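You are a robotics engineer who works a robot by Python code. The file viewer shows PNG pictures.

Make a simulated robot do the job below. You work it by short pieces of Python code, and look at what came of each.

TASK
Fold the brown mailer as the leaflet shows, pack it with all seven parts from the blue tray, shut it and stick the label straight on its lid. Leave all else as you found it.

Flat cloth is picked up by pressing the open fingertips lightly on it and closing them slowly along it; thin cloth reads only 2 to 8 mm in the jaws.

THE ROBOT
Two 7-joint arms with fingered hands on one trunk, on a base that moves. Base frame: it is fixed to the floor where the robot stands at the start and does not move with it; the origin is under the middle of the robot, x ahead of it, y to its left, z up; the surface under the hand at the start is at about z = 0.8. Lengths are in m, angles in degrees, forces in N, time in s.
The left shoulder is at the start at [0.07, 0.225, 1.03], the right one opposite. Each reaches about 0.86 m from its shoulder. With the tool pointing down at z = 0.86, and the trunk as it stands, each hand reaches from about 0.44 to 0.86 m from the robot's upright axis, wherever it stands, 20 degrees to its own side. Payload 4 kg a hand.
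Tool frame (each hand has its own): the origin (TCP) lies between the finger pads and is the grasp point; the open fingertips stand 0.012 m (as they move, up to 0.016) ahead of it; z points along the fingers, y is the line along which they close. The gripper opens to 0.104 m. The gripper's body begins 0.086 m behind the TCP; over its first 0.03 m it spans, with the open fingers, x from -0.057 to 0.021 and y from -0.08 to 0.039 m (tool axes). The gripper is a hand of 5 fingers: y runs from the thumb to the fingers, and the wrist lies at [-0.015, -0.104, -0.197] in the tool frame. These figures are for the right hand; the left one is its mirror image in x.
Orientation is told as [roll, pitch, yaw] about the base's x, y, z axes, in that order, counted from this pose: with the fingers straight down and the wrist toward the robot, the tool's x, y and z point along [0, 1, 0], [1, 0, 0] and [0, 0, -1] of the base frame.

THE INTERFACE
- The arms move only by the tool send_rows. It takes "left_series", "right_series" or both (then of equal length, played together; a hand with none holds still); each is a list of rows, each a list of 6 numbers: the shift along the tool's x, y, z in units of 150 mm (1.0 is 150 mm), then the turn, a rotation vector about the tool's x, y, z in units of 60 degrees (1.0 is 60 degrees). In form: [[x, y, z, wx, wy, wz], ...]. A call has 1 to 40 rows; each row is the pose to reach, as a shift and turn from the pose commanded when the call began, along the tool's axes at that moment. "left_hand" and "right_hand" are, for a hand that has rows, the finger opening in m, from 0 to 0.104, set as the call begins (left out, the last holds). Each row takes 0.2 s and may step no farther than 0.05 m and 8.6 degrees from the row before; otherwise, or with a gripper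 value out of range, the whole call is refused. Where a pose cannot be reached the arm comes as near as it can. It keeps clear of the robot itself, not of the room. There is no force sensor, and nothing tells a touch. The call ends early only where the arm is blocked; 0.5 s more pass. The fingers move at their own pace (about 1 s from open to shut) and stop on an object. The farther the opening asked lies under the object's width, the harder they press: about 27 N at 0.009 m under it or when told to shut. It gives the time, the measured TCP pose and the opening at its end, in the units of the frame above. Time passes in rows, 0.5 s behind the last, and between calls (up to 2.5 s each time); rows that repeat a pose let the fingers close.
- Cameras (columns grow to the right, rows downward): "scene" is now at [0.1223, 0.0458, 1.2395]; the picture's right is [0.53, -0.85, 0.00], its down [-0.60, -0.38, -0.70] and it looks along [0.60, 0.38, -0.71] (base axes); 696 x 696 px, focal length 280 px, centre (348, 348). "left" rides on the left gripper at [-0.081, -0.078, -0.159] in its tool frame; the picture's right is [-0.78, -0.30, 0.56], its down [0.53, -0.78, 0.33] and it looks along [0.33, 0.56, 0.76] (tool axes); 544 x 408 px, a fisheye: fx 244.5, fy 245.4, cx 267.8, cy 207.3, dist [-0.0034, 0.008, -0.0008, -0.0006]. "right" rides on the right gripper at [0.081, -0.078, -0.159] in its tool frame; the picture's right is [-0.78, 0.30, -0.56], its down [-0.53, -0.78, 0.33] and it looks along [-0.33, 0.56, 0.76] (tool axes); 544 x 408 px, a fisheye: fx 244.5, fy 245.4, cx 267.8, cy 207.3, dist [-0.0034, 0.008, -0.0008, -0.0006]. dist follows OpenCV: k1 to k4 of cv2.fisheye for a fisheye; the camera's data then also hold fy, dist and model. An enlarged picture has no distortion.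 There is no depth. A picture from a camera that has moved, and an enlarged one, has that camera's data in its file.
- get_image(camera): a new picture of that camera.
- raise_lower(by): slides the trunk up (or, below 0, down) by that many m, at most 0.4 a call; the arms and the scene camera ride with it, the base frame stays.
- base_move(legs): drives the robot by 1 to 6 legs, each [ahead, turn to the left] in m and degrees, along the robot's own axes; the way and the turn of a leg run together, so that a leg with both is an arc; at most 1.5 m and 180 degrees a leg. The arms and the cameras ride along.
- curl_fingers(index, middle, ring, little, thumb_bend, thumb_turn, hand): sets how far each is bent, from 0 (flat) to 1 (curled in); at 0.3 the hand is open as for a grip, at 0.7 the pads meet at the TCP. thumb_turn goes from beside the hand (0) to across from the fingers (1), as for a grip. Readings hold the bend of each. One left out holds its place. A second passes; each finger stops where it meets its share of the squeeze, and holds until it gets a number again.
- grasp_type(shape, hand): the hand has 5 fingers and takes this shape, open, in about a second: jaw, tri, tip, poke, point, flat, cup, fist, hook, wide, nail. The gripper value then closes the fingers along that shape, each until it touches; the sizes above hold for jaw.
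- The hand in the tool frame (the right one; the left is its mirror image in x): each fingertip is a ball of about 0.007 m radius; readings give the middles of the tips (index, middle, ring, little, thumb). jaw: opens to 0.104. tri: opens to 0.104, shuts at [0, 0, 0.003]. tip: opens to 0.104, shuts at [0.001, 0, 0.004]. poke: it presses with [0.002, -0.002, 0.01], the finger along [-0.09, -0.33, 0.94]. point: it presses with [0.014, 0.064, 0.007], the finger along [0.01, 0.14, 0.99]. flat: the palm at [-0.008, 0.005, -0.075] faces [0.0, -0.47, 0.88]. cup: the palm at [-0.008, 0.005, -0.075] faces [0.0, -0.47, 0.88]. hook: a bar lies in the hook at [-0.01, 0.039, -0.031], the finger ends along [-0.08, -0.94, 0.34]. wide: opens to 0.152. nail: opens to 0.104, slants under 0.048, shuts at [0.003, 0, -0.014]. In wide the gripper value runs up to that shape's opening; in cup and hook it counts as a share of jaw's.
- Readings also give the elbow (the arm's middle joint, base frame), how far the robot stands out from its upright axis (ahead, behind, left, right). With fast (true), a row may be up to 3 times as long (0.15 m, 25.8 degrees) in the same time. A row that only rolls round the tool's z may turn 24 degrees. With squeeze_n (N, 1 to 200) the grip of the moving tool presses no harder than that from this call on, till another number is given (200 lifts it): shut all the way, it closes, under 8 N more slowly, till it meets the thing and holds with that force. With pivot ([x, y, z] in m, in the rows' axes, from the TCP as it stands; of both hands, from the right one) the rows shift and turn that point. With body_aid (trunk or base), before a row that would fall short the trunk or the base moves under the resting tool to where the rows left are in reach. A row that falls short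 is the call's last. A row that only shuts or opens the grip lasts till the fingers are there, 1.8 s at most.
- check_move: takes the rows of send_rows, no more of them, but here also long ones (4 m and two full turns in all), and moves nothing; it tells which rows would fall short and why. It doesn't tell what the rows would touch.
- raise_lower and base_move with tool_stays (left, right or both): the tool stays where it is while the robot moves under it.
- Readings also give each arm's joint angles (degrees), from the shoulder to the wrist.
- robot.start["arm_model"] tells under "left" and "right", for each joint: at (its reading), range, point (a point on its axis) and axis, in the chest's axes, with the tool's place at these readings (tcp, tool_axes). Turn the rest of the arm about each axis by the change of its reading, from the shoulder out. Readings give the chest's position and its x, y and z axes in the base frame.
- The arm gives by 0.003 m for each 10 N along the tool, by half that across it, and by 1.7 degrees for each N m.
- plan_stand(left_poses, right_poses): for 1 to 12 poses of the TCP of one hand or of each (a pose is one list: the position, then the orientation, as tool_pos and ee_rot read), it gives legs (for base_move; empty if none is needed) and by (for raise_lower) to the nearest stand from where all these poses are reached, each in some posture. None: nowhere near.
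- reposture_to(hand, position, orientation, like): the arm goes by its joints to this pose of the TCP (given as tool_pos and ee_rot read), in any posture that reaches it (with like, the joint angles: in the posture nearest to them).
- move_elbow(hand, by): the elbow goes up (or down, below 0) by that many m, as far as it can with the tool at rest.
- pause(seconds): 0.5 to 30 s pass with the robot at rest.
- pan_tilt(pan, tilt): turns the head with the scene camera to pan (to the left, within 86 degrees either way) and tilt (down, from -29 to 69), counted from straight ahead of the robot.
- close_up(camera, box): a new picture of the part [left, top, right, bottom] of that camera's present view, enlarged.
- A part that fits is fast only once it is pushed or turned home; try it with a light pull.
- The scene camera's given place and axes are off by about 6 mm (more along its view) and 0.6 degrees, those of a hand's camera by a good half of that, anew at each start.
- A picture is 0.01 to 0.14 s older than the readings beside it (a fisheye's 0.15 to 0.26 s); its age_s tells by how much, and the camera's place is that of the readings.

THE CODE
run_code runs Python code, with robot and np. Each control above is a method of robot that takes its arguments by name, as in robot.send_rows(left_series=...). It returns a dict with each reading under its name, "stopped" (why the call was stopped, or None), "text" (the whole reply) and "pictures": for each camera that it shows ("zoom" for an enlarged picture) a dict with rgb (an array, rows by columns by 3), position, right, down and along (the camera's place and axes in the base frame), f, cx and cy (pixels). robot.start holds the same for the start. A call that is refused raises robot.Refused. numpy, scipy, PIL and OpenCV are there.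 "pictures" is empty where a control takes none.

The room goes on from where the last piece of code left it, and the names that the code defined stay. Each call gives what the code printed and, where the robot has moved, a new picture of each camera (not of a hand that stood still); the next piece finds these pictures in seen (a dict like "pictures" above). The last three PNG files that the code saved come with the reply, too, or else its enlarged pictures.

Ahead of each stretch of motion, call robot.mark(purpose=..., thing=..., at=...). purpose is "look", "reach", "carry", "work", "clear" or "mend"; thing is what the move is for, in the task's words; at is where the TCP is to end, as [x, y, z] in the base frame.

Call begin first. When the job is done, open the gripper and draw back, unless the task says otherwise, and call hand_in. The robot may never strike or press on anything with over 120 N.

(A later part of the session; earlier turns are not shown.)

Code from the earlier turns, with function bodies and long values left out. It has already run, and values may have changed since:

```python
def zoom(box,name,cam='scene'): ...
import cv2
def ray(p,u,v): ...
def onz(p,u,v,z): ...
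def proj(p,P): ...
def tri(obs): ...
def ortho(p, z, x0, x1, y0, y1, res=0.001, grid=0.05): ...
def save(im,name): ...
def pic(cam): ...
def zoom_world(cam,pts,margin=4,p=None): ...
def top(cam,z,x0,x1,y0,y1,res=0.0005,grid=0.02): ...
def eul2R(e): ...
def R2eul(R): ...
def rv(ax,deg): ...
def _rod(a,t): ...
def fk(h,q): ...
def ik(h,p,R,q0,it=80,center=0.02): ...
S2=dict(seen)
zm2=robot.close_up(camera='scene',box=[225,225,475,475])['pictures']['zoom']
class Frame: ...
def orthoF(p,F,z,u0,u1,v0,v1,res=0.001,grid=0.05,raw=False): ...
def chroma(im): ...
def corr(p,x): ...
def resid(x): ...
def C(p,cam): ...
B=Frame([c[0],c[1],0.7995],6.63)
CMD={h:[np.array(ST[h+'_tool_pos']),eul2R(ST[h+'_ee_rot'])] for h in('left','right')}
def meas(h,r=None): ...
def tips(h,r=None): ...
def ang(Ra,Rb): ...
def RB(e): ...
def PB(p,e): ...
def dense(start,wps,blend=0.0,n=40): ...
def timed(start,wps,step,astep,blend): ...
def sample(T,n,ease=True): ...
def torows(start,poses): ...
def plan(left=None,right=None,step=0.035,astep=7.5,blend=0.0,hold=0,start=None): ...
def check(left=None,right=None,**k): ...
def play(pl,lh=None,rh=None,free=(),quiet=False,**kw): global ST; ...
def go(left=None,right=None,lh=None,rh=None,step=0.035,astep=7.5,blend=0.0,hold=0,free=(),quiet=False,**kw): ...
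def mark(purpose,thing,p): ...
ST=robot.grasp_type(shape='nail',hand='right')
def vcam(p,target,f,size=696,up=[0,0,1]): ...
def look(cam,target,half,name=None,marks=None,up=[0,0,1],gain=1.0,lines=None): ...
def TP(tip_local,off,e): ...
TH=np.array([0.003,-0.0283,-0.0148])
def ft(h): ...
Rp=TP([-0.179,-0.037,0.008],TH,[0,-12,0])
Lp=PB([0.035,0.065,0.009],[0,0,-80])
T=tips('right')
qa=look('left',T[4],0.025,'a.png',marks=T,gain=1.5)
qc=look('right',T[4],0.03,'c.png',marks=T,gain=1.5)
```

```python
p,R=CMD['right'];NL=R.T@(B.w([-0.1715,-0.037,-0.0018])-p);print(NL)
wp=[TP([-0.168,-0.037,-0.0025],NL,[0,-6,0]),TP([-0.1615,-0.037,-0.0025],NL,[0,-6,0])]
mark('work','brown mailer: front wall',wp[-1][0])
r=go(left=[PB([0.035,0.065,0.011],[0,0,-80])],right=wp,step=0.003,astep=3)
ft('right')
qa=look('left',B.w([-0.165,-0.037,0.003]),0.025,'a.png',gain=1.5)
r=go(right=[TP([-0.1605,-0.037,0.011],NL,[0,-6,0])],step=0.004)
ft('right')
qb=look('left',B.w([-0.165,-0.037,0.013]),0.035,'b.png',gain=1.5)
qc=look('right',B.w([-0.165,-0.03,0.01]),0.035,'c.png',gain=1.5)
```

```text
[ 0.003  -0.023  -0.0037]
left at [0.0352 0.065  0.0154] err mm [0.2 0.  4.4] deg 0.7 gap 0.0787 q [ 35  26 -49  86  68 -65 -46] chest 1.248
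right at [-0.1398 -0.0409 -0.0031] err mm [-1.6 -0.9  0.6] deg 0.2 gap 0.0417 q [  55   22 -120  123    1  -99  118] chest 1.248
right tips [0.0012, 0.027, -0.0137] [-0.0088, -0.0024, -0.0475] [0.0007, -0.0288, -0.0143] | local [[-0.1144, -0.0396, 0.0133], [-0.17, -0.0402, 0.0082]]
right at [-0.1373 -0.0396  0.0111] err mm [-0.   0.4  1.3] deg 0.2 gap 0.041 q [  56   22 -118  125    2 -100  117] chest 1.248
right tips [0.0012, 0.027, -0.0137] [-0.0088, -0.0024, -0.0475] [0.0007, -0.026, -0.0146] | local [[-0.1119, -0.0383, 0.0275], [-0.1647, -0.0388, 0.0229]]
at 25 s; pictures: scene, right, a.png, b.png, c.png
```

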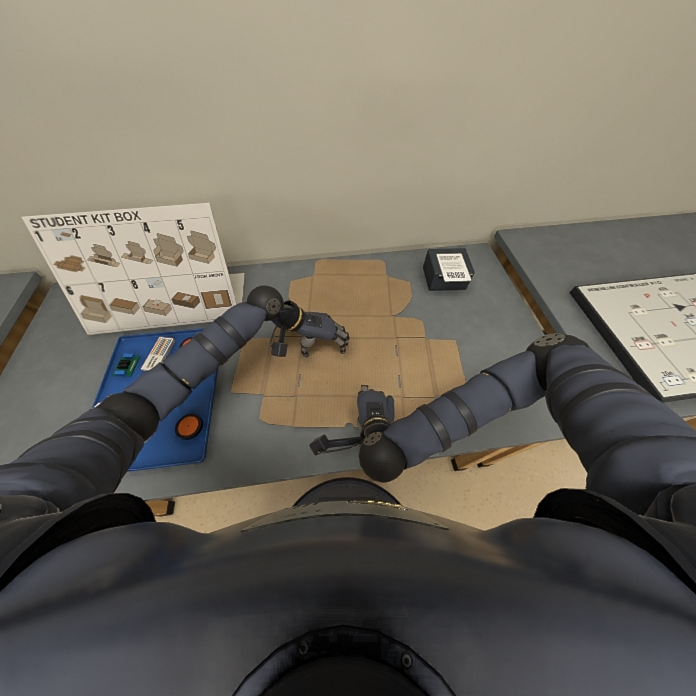

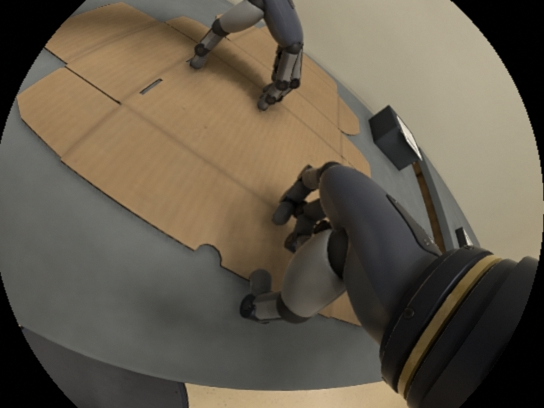

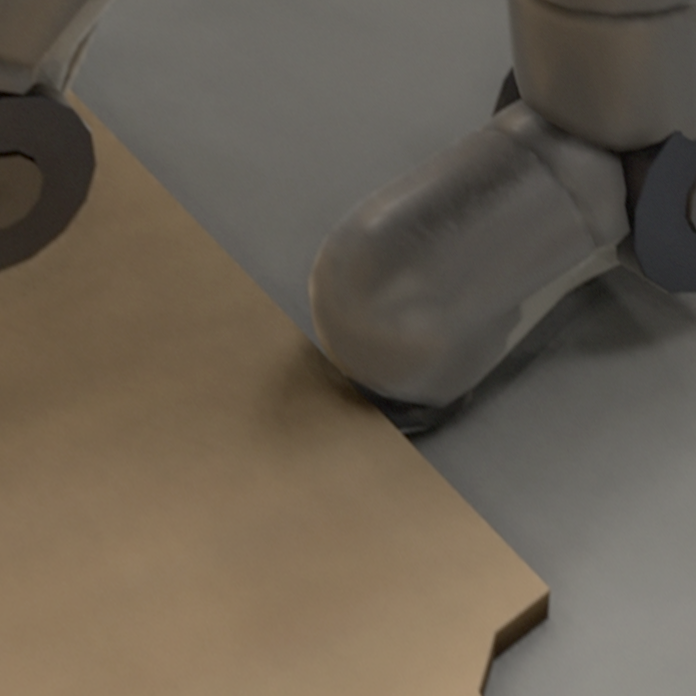

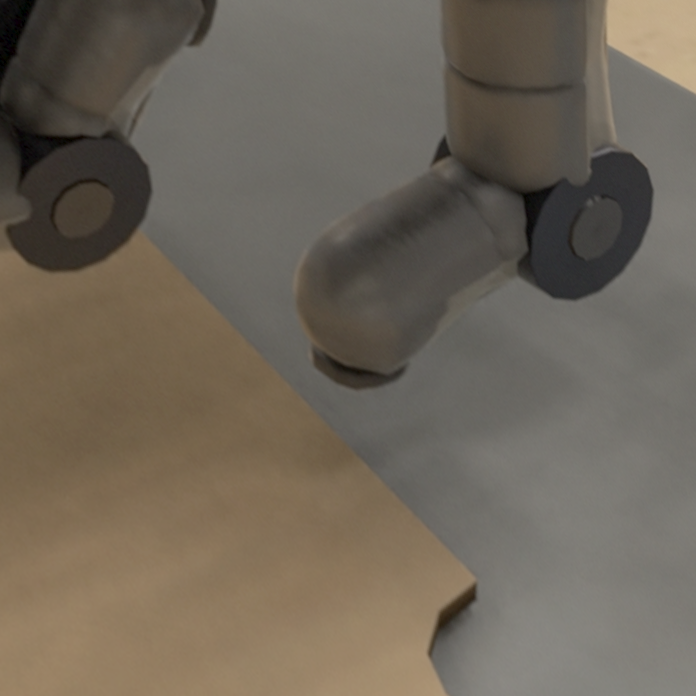

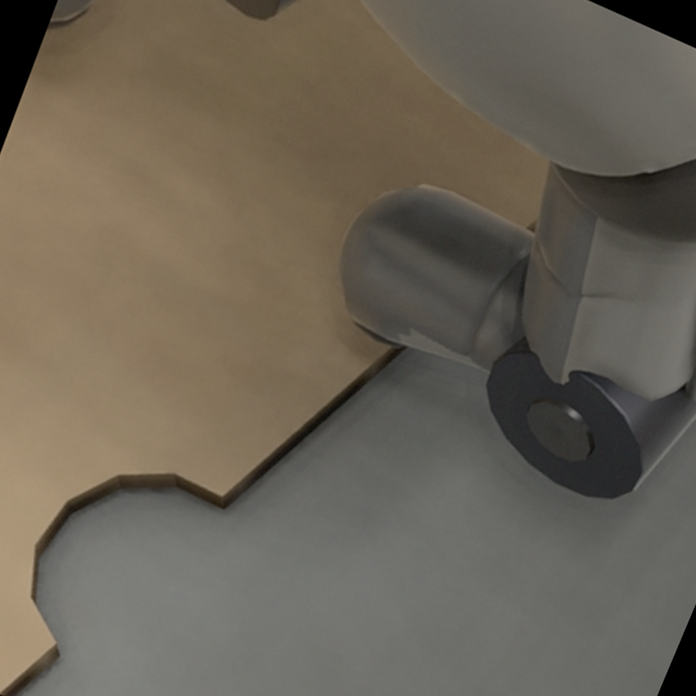

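```python
X,e=tri([(qb,476,583),(qc,222,496)]);print(B.l(X),e)
print(B.l(onz(qa,548,588,B.o[2]+0.0005)),B.l(onz(qb,476,583,B.o[2]+0.0005)))
print('thick',B.l(onz(qb,476,599,B.o[2]-0.001)))
# nail edge now
for z in(0.010,0.012,0.014): print(z,B.l(onz(qb,325,372,B.o[2]+z)),B.l(onz(qc,358,325,B.o[2]+z)))
qd=look('right',B.w([-0.16,0.13,0.0]),0.06,'a.png',gain=1.3)
qe=look('left',B.w([-0.0,-0.28,0.0]),0.1,'b.png',gain=1.3)
qf=look('right',tips('right')[4]+[0.005,0,-0.004],0.014,'c.png',gain=1.8)
```

```text
[-0.1642 -0.0124  0.0009] [0.0001, 0.0001]
[-0.1648 -0.011   0.0005] [-0.1645 -0.0126  0.0005]
thick [-0.1642 -0.012  -0.001 ]
0.01 [-0.163  -0.0381  0.01  ] [-0.1638 -0.0327  0.01  ]
0.012 [-0.1617 -0.036   0.012 ] [-0.1647 -0.0317  0.012 ]
0.014 [-0.1604 -0.0339  0.014 ] [-0.1657 -0.0307  0.014 ]
at 25 s; pictures: a.png, b.png, c.png
```

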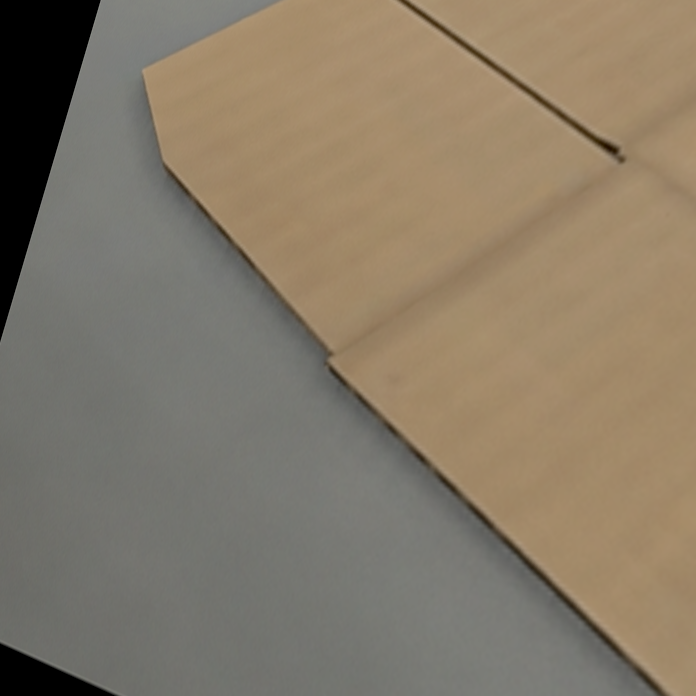

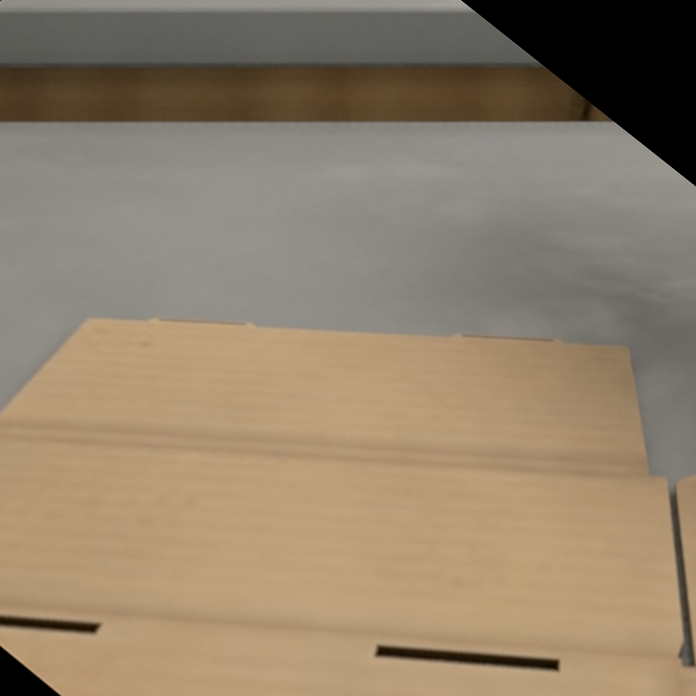

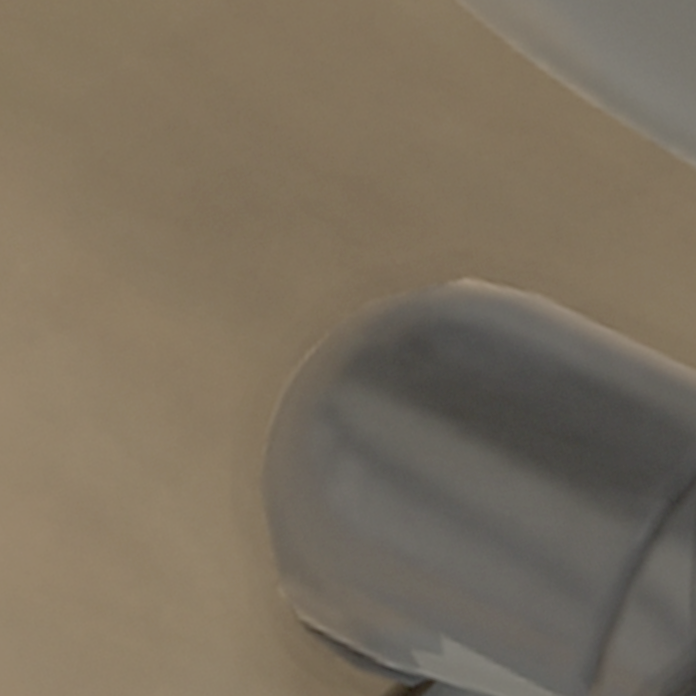

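```python
wp=[TP([-0.171,-0.037,0.006],NL,[0,8,0]),TP([-0.170,-0.037,-0.005],NL,[0,8,0])]
mark('mend','brown mailer: front wall',wp[-1][0])
ST=robot.curl_fingers(index=0.9,hand='right');ft('right');print(ST['right_bend'])
r=go(right=wp,step=0.006,astep=5)
ft('right')
qa=look('left',B.w([-0.168,-0.037,0.003]),0.02,'a.png',gain=1.8)
qc=look('right',B.w([-0.168,-0.037,0.003]),0.02,'c.png',gain=1.8)
```

```text
right tips [0.0058, -0.0039, -0.0277] [-0.0088, -0.0024, -0.0475] [0.0013, -0.0281, -0.0151] | local [[-0.1441, -0.0339, 0.038], [-0.1668, -0.0384, 0.023]]
[0.83, 0.93, 0.95, 0.96, 0.43, 1.0]
right at [-0.1484 -0.0394 -0.0101] err mm [-0.7  0.6  1.7] deg 0.2 gap 0.0113 q [  57   25 -114  122   17  -89  113] chest 1.248
right tips [0.0051, -0.0165, -0.0379] [-0.0088, -0.0024, -0.0475] [0.0011, -0.0281, -0.016] | local [[-0.1596, -0.0344, 0.0297], [-0.1741, -0.0383, 0.0096]]
at 28 s; pictures: scene, right, a.png, c.png
```

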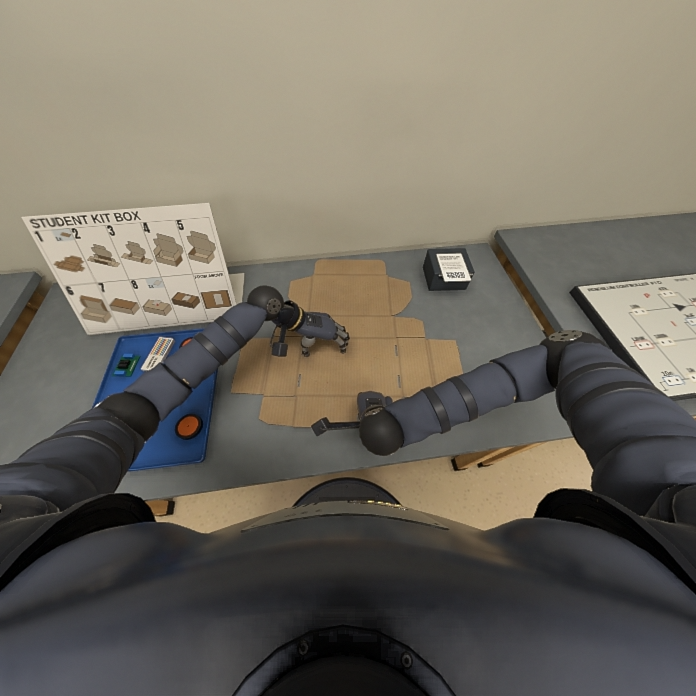

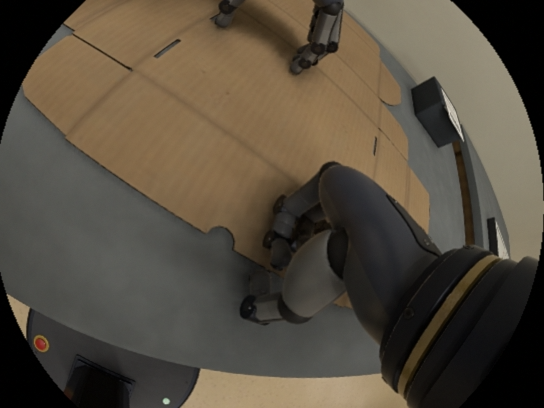

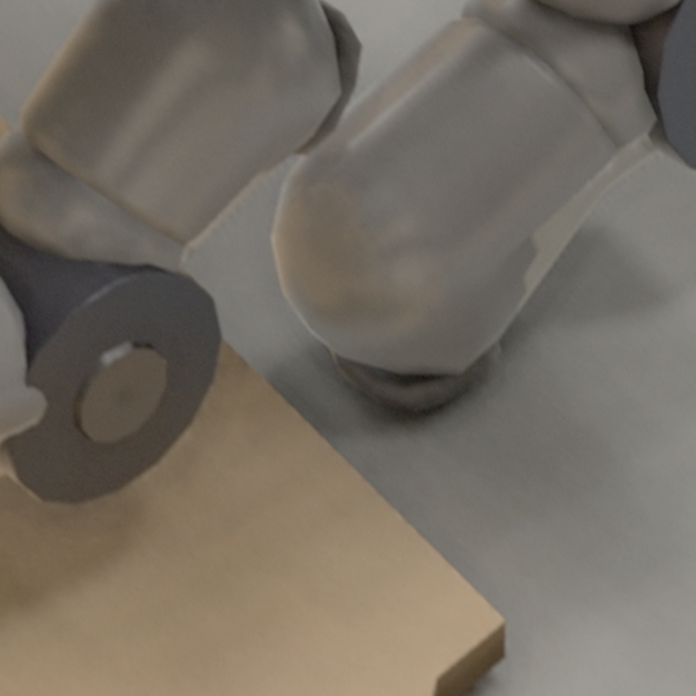

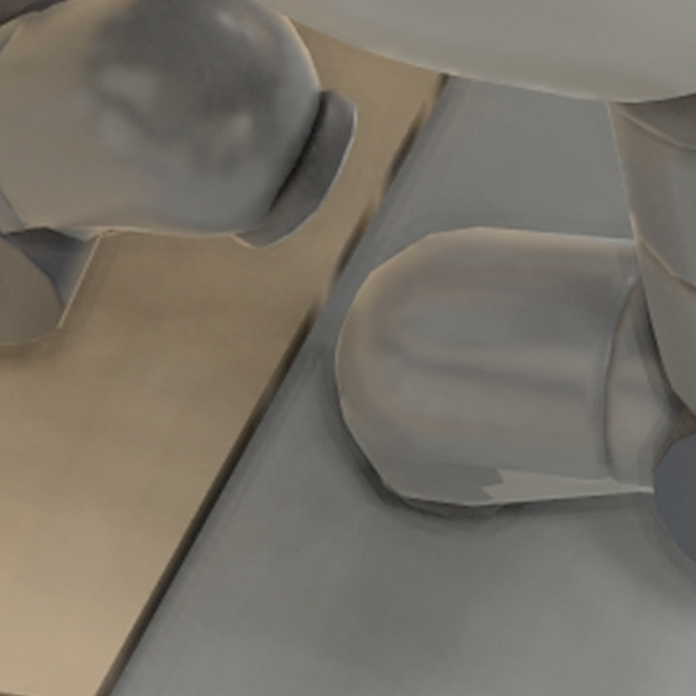

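```python
wp=[TP([-0.1595,-0.037,-0.005],NL,[0,8,0])]
mark('work','brown mailer: front wall',wp[-1][0])
r=go(right=wp,step=0.004)
ft('right')
qa=look('left',B.w([-0.165,-0.03,0.003]),0.02,'a.png',gain=1.8)
qc=look('right',B.w([-0.165,-0.03,0.003]),0.02,'c.png',gain=1.8)
```

```text
right at [-0.1409 -0.0389 -0.01  ] err mm [-3.7  1.1  1.8] deg 0.2 gap 0.0123 q [  58   25 -113  121   18  -88  112] chest 1.248
right tips [0.0051, -0.0165, -0.0379] [-0.0088, -0.0024, -0.0475] [0.0008, -0.0287, -0.0144] | local [[-0.1519, -0.0338, 0.0299], [-0.1673, -0.0381, 0.0083]]
at 29 s; pictures: scene, right, a.png, c.png
```

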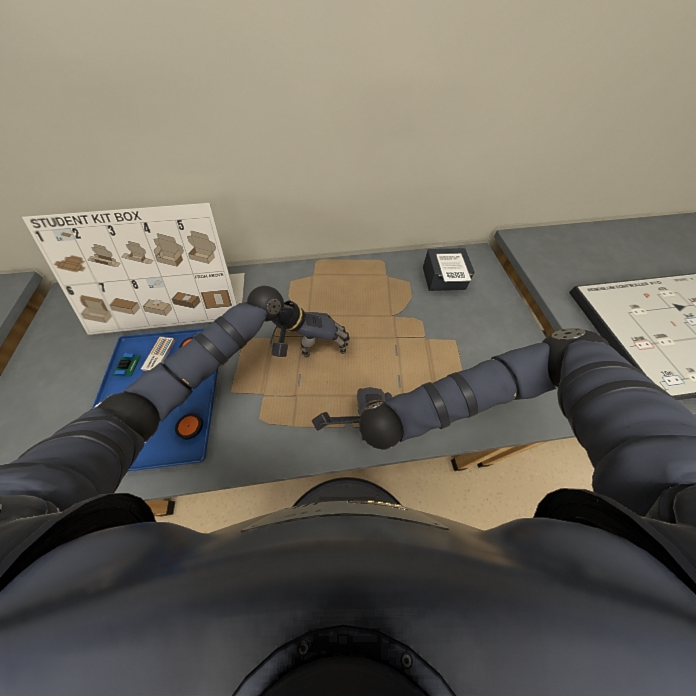

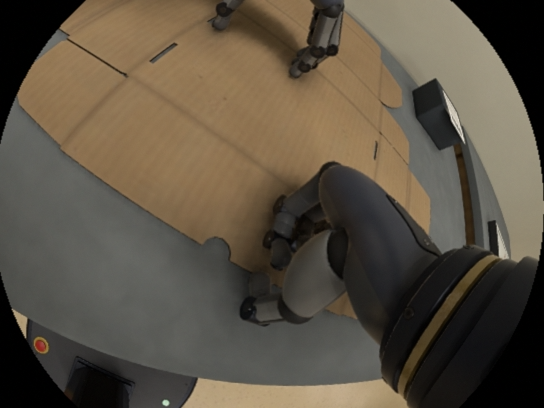

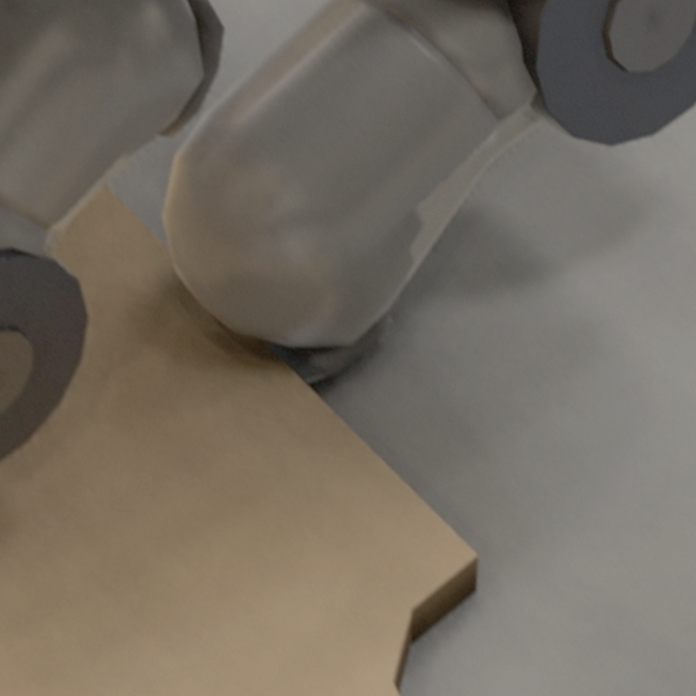

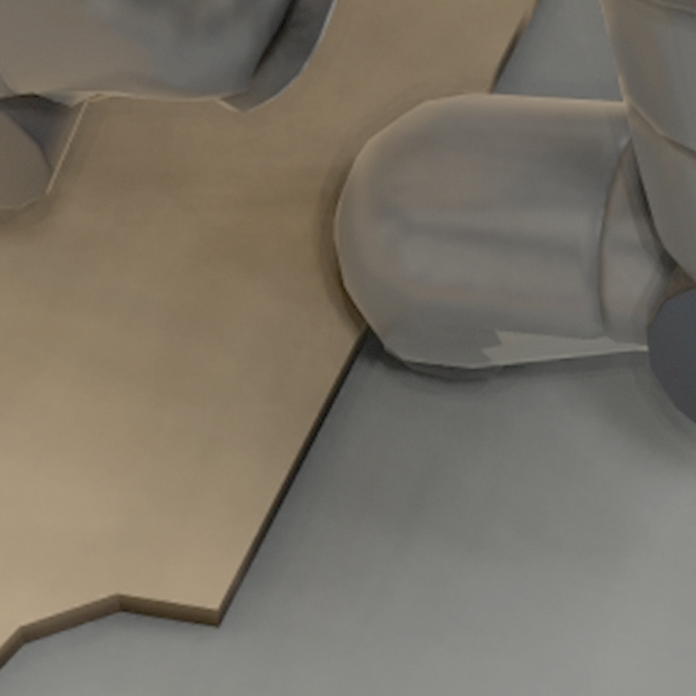

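```python
X,e=tri([(qa,477,557),(qc,218,610)]);print('corner',B.l(X),e)
wp=[TP([-0.0865-0.0735*np.cos(np.radians(a)),-0.037,-0.002+0.0735*np.sin(np.radians(a))],NL,[0,8+a*0.5,0]) for a in(0,5,10,15)]
mark('work','brown mailer: front wall',wp[-1][0])
r=go(right=wp,step=0.004)
ft('right')
qa=look('left',B.w([-0.16,-0.03,0.015]),0.035,'a.png',gain=1.8)
qc=look('right',B.w([-0.16,-0.03,0.015]),0.035,'c.png',gain=1.8)
```

```text
corner [-0.164  -0.0144 -0.0012] [0.0007, 0.0007]
right at [-0.1365 -0.0406  0.008 ] err mm [-0.2 -0.6  0.6] deg 0.4 gap 0.0115 q [  61   27 -108  121   30  -85  107] chest 1.249
right tips [0.0051, -0.0165, -0.0379] [-0.0088, -0.0024, -0.0475] [0.0016, -0.0285, -0.0153] | local [[-0.1423, -0.0354, 0.0489], [-0.1599, -0.0388, 0.0303]]
at 31 s; pictures: scene, right, a.png, c.png
```

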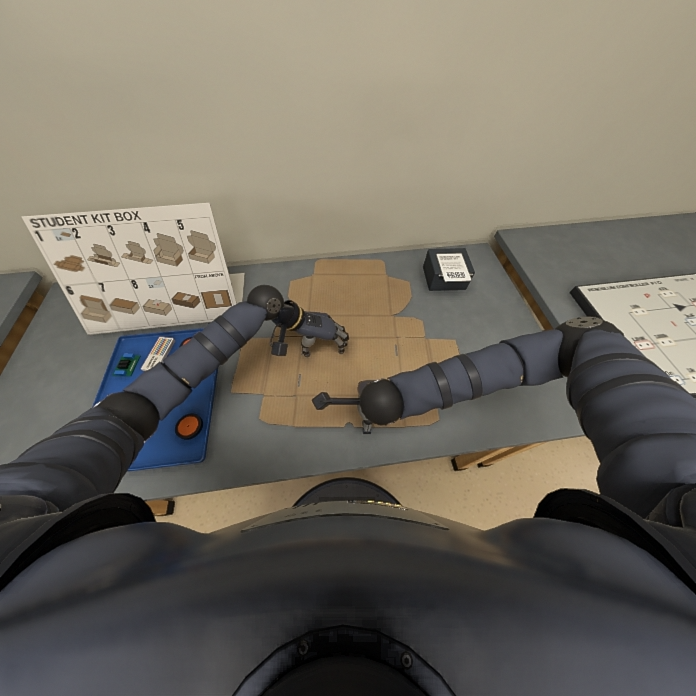

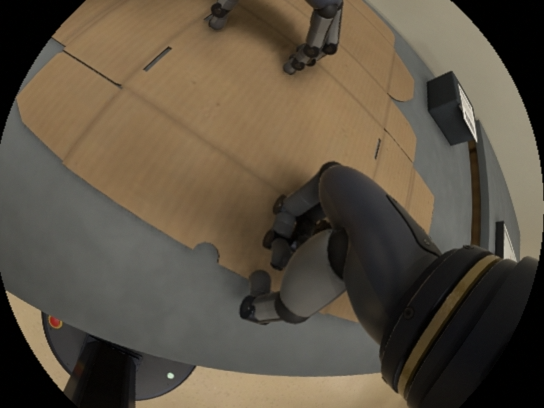

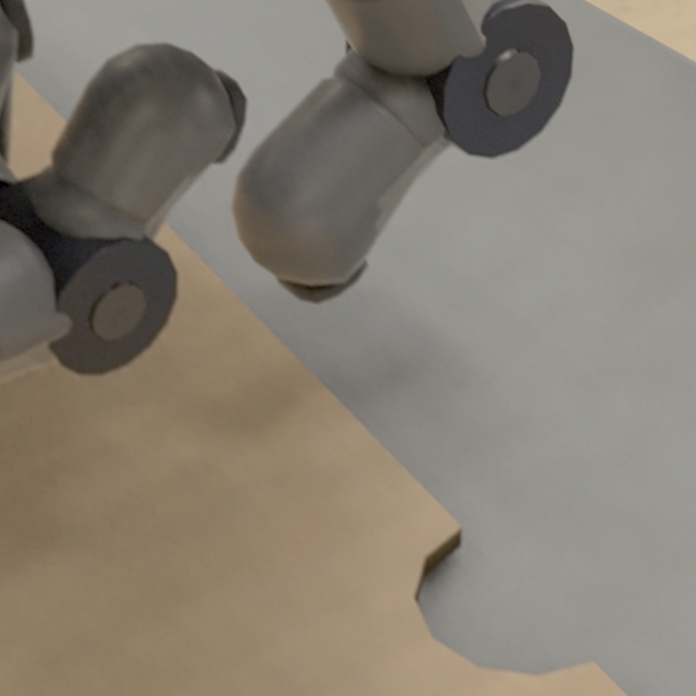

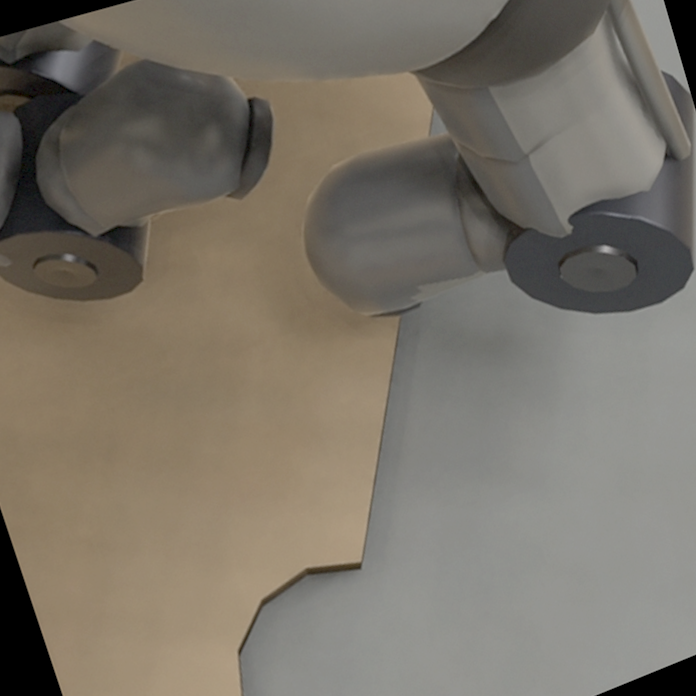

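```python
X,e=tri([(qa,461,528),(qc,361,563)]);print('corner',B.l(X),e)
zs=C(robot.close_up(camera='scene',box=[225,225,475,475])['pictures']['zoom'],'scene')
save(orthoF(zs,B,0.0005,-0.3,0.42,-0.34,0.34,0.0007,0.02),'a.png')
qd=look('right',B.w([-0.16,0.16,0.0]),0.06,'b.png',gain=1.3)
```

```text
corner [-0.1636 -0.0128  0.0016] [0.001, 0.001]
at 31 s; pictures: a.png, b.png
```

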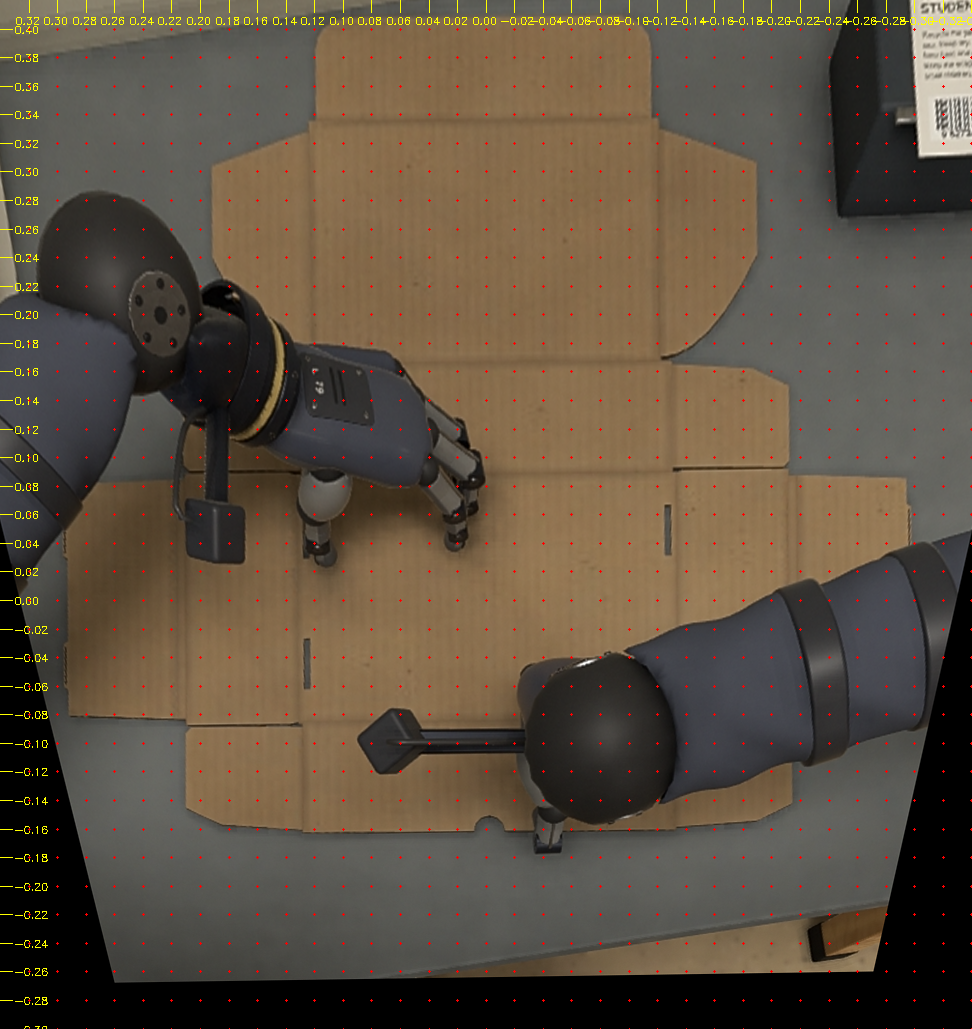

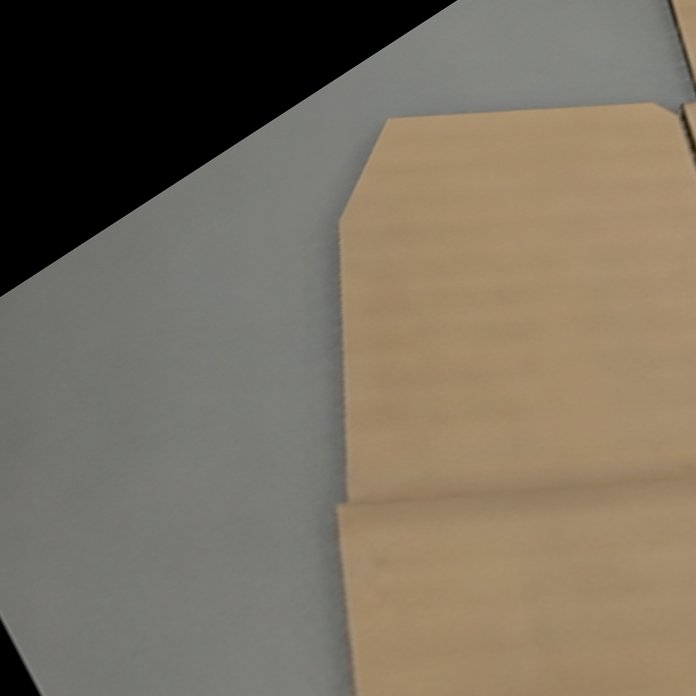

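```python
zs0=C(zm2,'scene')
im=orthoF(C(robot.close_up(camera='scene',box=[180,330,540,690])['pictures']['zoom'],'scene'),B,-0.001,-0.34,-0.1,-0.42,0.42,0.0007,0.02);save(im,'a.png')
g=orthoF(C(S2['scene'],'scene'),B,-0.001,-0.34,-0.1,-0.42,0.42,0.0007,0.02);save(g,'b.png')
```

```text
at 31 s; pictures: a.png, b.png
```

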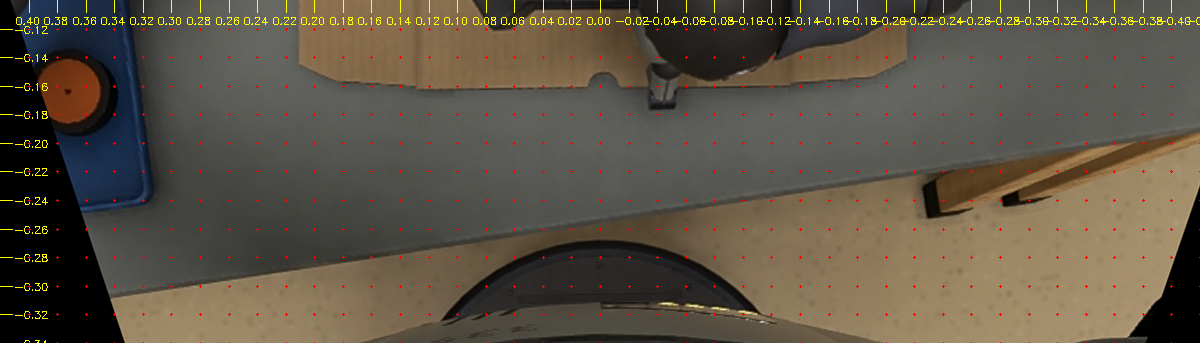

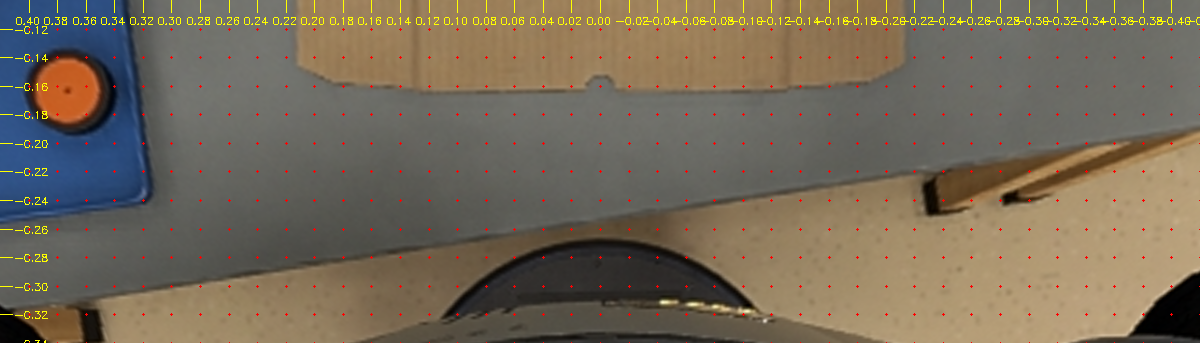

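```python
B0=B
TF=Frame(B0.w([-0.2495,0,-0.001]),15.5)      # table frame: origin on the front edge
Bnow=Frame(B0.w([0.002,0,0]),7.03)
c=TF.l(Bnow.o);print(c)
B1=Frame(TF.w([0.055,c[1]-0.005,0.001]),15.5)
def carry(pose,Fa,Fb): return (Fb.w(Fa.l(pose[0])),Fb.R@Fa.R.T@pose[1])
Bm=Frame(Bnow.o+(B1.o-Bnow.o)*0.15,7.03)
Lw=[carry(CMD['left'],Bnow,Bm),carry(CMD['left'],Bnow,B1)]
Rw=[PB([-0.16,-0.08,0.05],[0,5,0]),PB([-0.2,-0.25,0.09],[0,0,10])]
check(left=Lw,right=Rw,step=0.025)
```

```text
[ 0.2485 -0.0388  0.001 ]
12 rows; right hand would fall short: row 6, 7, 8, 9, 10, 11, 12 (row 6: joint 4 at its end (1 is at the shoulder); short by 0.006 m and 0.0 degrees; the last pose is in reach with the trunk moved by 0.05 m; with body_aid the robot looks for a place from which the rows are in reach)
left fingertips at the last pose, as now bent (base frame): [[0.363, 0.255, 0.805], [0.379, 0.26, 0.806], [0.395, 0.264, 0.81], [0.41, 0.27, 0.825], [0.331, 0.337, 0.806]]
right fingertips at the last pose, as now bent (base frame): [[0.331, 0.01, 0.928], [0.347, 0.0, 0.937], [0.348, -0.017, 0.945], [0.349, -0.029, 0.952], [0.32, 0.002, 0.905]]
at 31 s; pictures: scene
```

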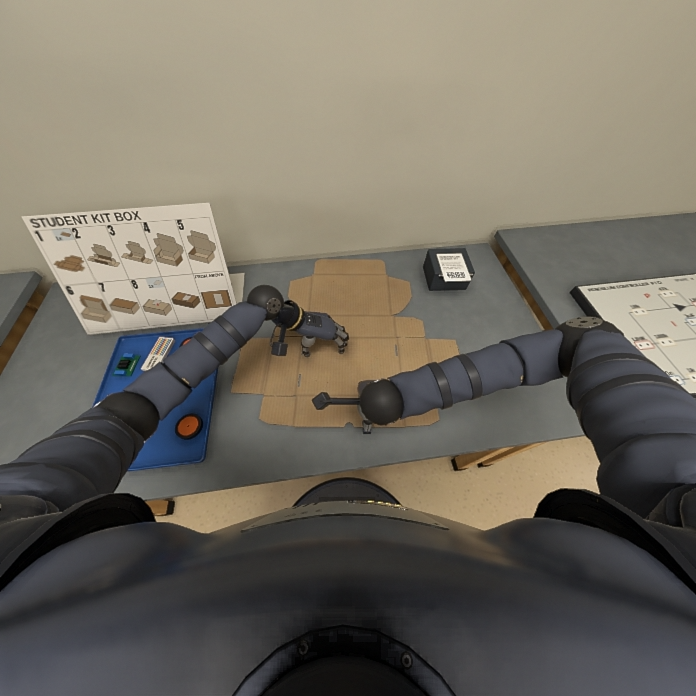

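```python
Rw=[PB([-0.135,-0.07,0.045],[0,8,0]),PB([-0.13,-0.2,0.06],[0,0,8])]
rr=check(left=Lw,right=Rw,step=0.02)
if 'every row is in reach' in rr['text']:
    mark('work','brown mailer: slide to the table edge',Lw[-1][0])
    r=go(left=Lw,right=Rw,step=0.02,rh=0.046,free=('right',));ft('right')
```

```text
13 rows; every row is in reach
left fingertips at the last pose, as now bent (base frame): [[0.363, 0.255, 0.805], [0.379, 0.26, 0.806], [0.395, 0.264, 0.81], [0.41, 0.27, 0.825], [0.331, 0.337, 0.806]]
right fingertips at the last pose, as now bent (base frame): [[0.395, 0.068, 0.898], [0.411, 0.057, 0.907], [0.411, 0.041, 0.915], [0.412, 0.029, 0.922], [0.384, 0.061, 0.875]]
left at [-0.1614  0.0327  0.0145] err mm [ 3.9 -1.7  3.5] deg 1.0 gap 0.0808 q [ 10  36 -54 124  36 -62 -12] chest 1.250
right at [-0.1321 -0.2001  0.0599] err mm [-2.1 -0.1 -0.1] deg 0.4 gap 0.0459 q [  69   64 -123  142    2  -70   98] chest 1.250
right tips [0.0004, 0.0299, -0.0141] [-0.0088, -0.0024, -0.0475] [0.0008, -0.0315, -0.0154] | local [[-0.1025, -0.1955, 0.074], [-0.1634, -0.2035, 0.0753]]
at 34 s; pictures: scene, right, left
```

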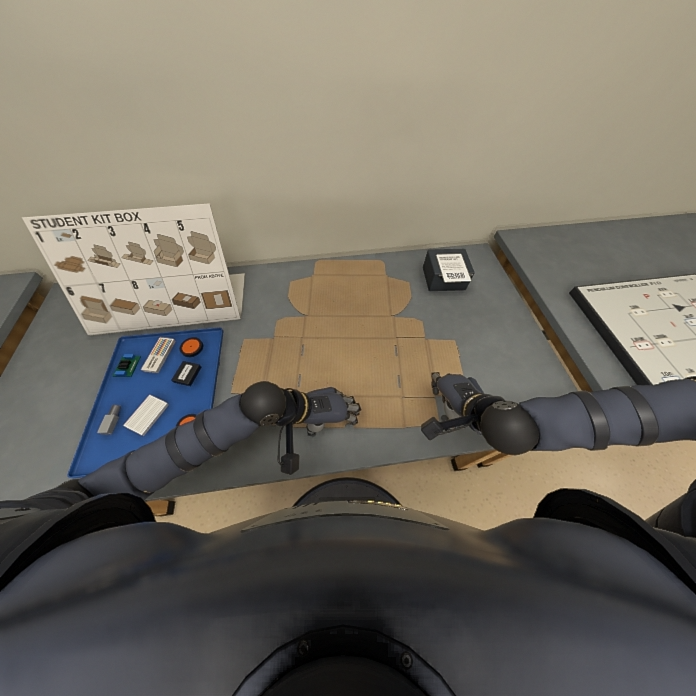

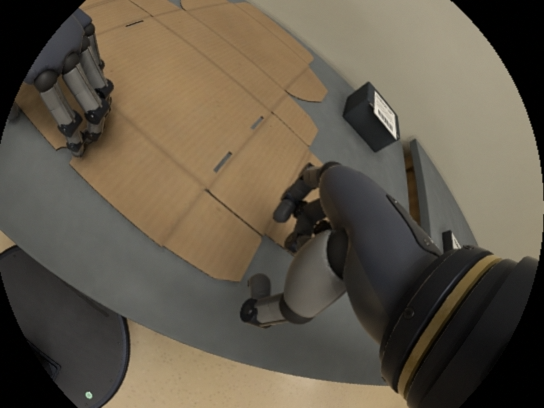

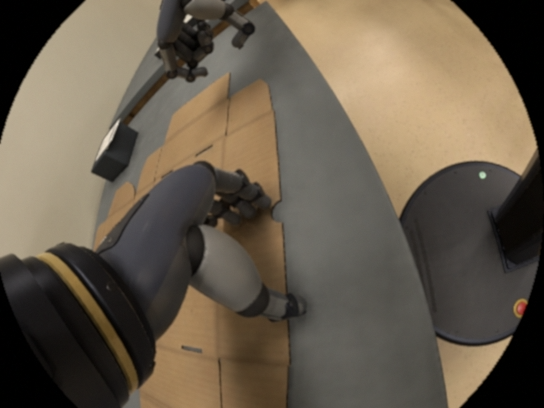

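```python
FLr=np.array([-0.011,0.105,-0.02]);FLl=FLr*[-1,1,1]
Lp=TP([0.04,0.075,0.05],FLl,[0,0,-70]);Rp=TP([0.04,-0.075,0.05],FLr,[0,0,70])
mark('mend','brown mailer: slide to the table edge',Lp[0])
up=(CMD['left'][0]+[0,0,0.025],CMD['left'][1])
r=go(left=[up,Lp],right=[Rp],blend=0.02,free=('left','right'))
ST=robot.grasp_type(shape='flat',hand='left');ST=robot.grasp_type(shape='flat',hand='right')
print(ST['left_fingertips'],ST['right_fingertips'],ST['left_bend']);print(B.l(tips('left')));print(B.l(tips('right')))
```

```text
left at [-0.0062  0.1705  0.0303] err mm [-0.   0.6  0.3] deg 0.2 gap 0.0801 q [ 25  44 -42 101  71 -61 -39] chest 1.250
right at [-0.0056 -0.1702  0.0293] err mm [ 0.7 -0.3 -0.7] deg 0.1 gap 0.0459 q [ 46  56 -73 103  81 -42 -32] chest 1.250
[[-0.0118, 0.0963, -0.0244], [0.0109, 0.1061, -0.0196], [0.0336, 0.0971, -0.0238], [0.0544, 0.0725, -0.0331], [-0.0399, 0.0559, -0.0469]] [[0.0106, 0.0927, -0.0213], [-0.0114, 0.1025, -0.0162], [-0.0344, 0.0913, -0.0167], [-0.0564, 0.0665, -0.0269], [0.0477, 0.0511, -0.0462]] [0.0, 0.0, 0.0, 0.03, 0.7, 0.0]
[[ 0.0153  0.0755  0.0544]
 [ 0.0399  0.074   0.0496]
 [ 0.0582  0.0902  0.0538]
 [ 0.0694  0.1204  0.0632]
 [-0.0249  0.1039  0.077 ]]
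[[ 0.0163 -0.0792  0.0505]
 [ 0.0403 -0.0775  0.0453]
 [ 0.0581 -0.0959  0.0458]
 [ 0.0703 -0.1268  0.056 ]
 [-0.0328 -0.1056  0.0755]]
at 40 s; pictures: scene, right, left
```

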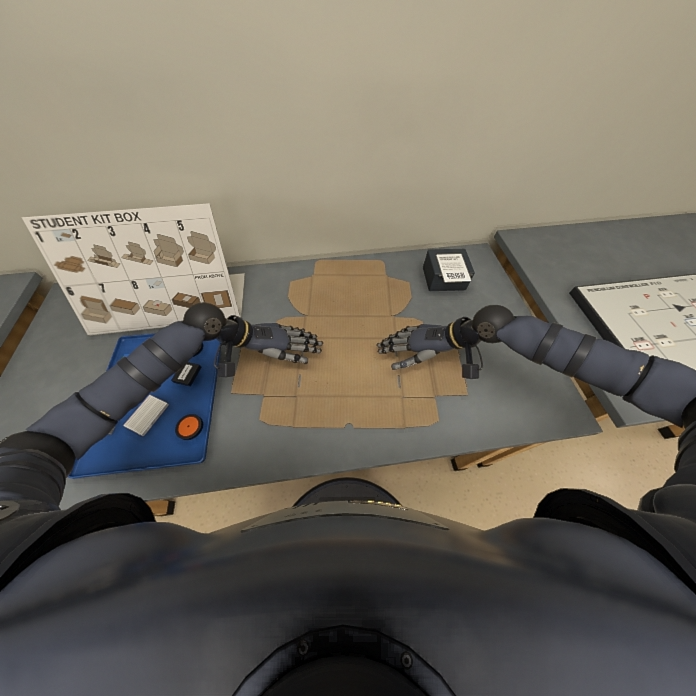

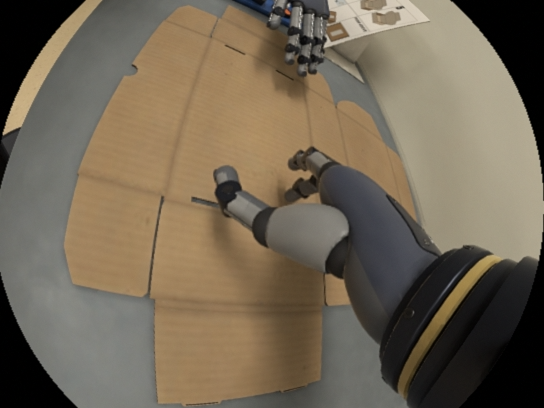

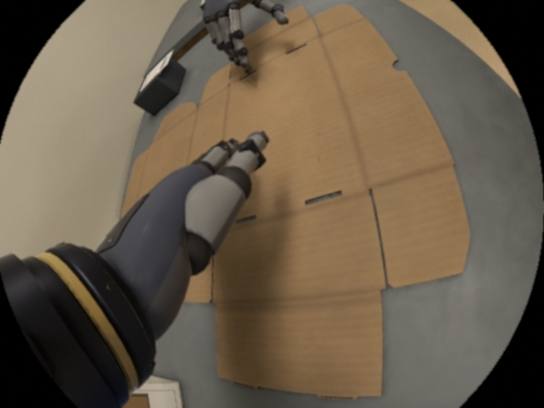

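```python
Lp=PB([-0.006,0.170,-0.0155],[0,0,-70]);Rp=PB([-0.006,-0.170,-0.0165],[0,0,70])
mark('reach','brown mailer: floor',Lp[0])
r=go(left=[Lp],right=[Rp],step=0.012);ft('left');ft('right')
Bm=Frame(Bnow.o+(B1.o-Bnow.o)*0.2,7.03+0.8)
Lw=[carry(CMD['left'],Bnow,Bm)];Rw=[carry(CMD['right'],Bnow,Bm)]
mark('work','brown mailer: slide to the table edge',Lw[-1][0])
r=go(left=Lw,right=Rw,step=0.015);ft('left');ft('right')
def topview(name='a.png',F=None,z=0.0005,box=(-0.3,0.42,-0.34,0.34),res=0.0007):
    F=F or B
    zs=C(zoom_world('scene',[F.w([u,v,z]) for u in box[:2] for v in box[2:]],margin=0),'scene')
    save(orthoF(zs,F,z,*box,res,0.02),name);return zs
zs=topview()
```

```text
left at [-0.0065  0.1704 -0.0139] err mm [-0.5  0.4  1.6] deg 0.6 gap 0.0961 q [ 23  42 -44  95  71 -56 -45] chest 1.250
right at [-0.0063 -0.1706 -0.0141] err mm [-0.3 -0.6  2.4] deg 0.6 gap 0.0959 q [ 42  53 -74  97  81 -38 -37] chest 1.250
left tips [-0.0118, 0.0963, -0.0244] [0.0105, 0.1082, -0.0219] [-0.0396, 0.0573, -0.0471] | local [[0.015, 0.076, 0.0113], [-0.0245, 0.1034, 0.0336]]
right tips [0.0123, 0.096, -0.0252] [-0.0105, 0.1083, -0.0221] [0.0402, 0.0567, -0.0468] | local [[0.0152, -0.0764, 0.0119], [-0.0247, -0.1038, 0.0331]]
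left at [-0.0458  0.1622 -0.0148] err mm [ 0.7 -0.7  0.7] deg 0.7 gap 0.0961 q [ 17  45 -44 104  67 -54 -39] chest 1.249
right at [-0.0407 -0.1759 -0.0125] err mm [1.  1.1 4. ] deg 0.5 gap 0.0959 q [ 39  57 -74 104  78 -36 -34] chest 1.249
left tips [-0.0118, 0.0963, -0.0244] [0.0116, 0.107, -0.0212] [-0.0396, 0.0573, -0.0471] | local [[-0.0228, 0.0682, 0.0107], [-0.0628, 0.0951, 0.0329]]
right tips [0.0123, 0.096, -0.0252] [-0.0117, 0.1076, -0.0214] [0.0402, 0.0567, -0.0468] | local [[-0.0205, -0.0815, 0.0136], [-0.0599, -0.1095, 0.0349]]
at 43 s; pictures: scene, right, left, a.png
```

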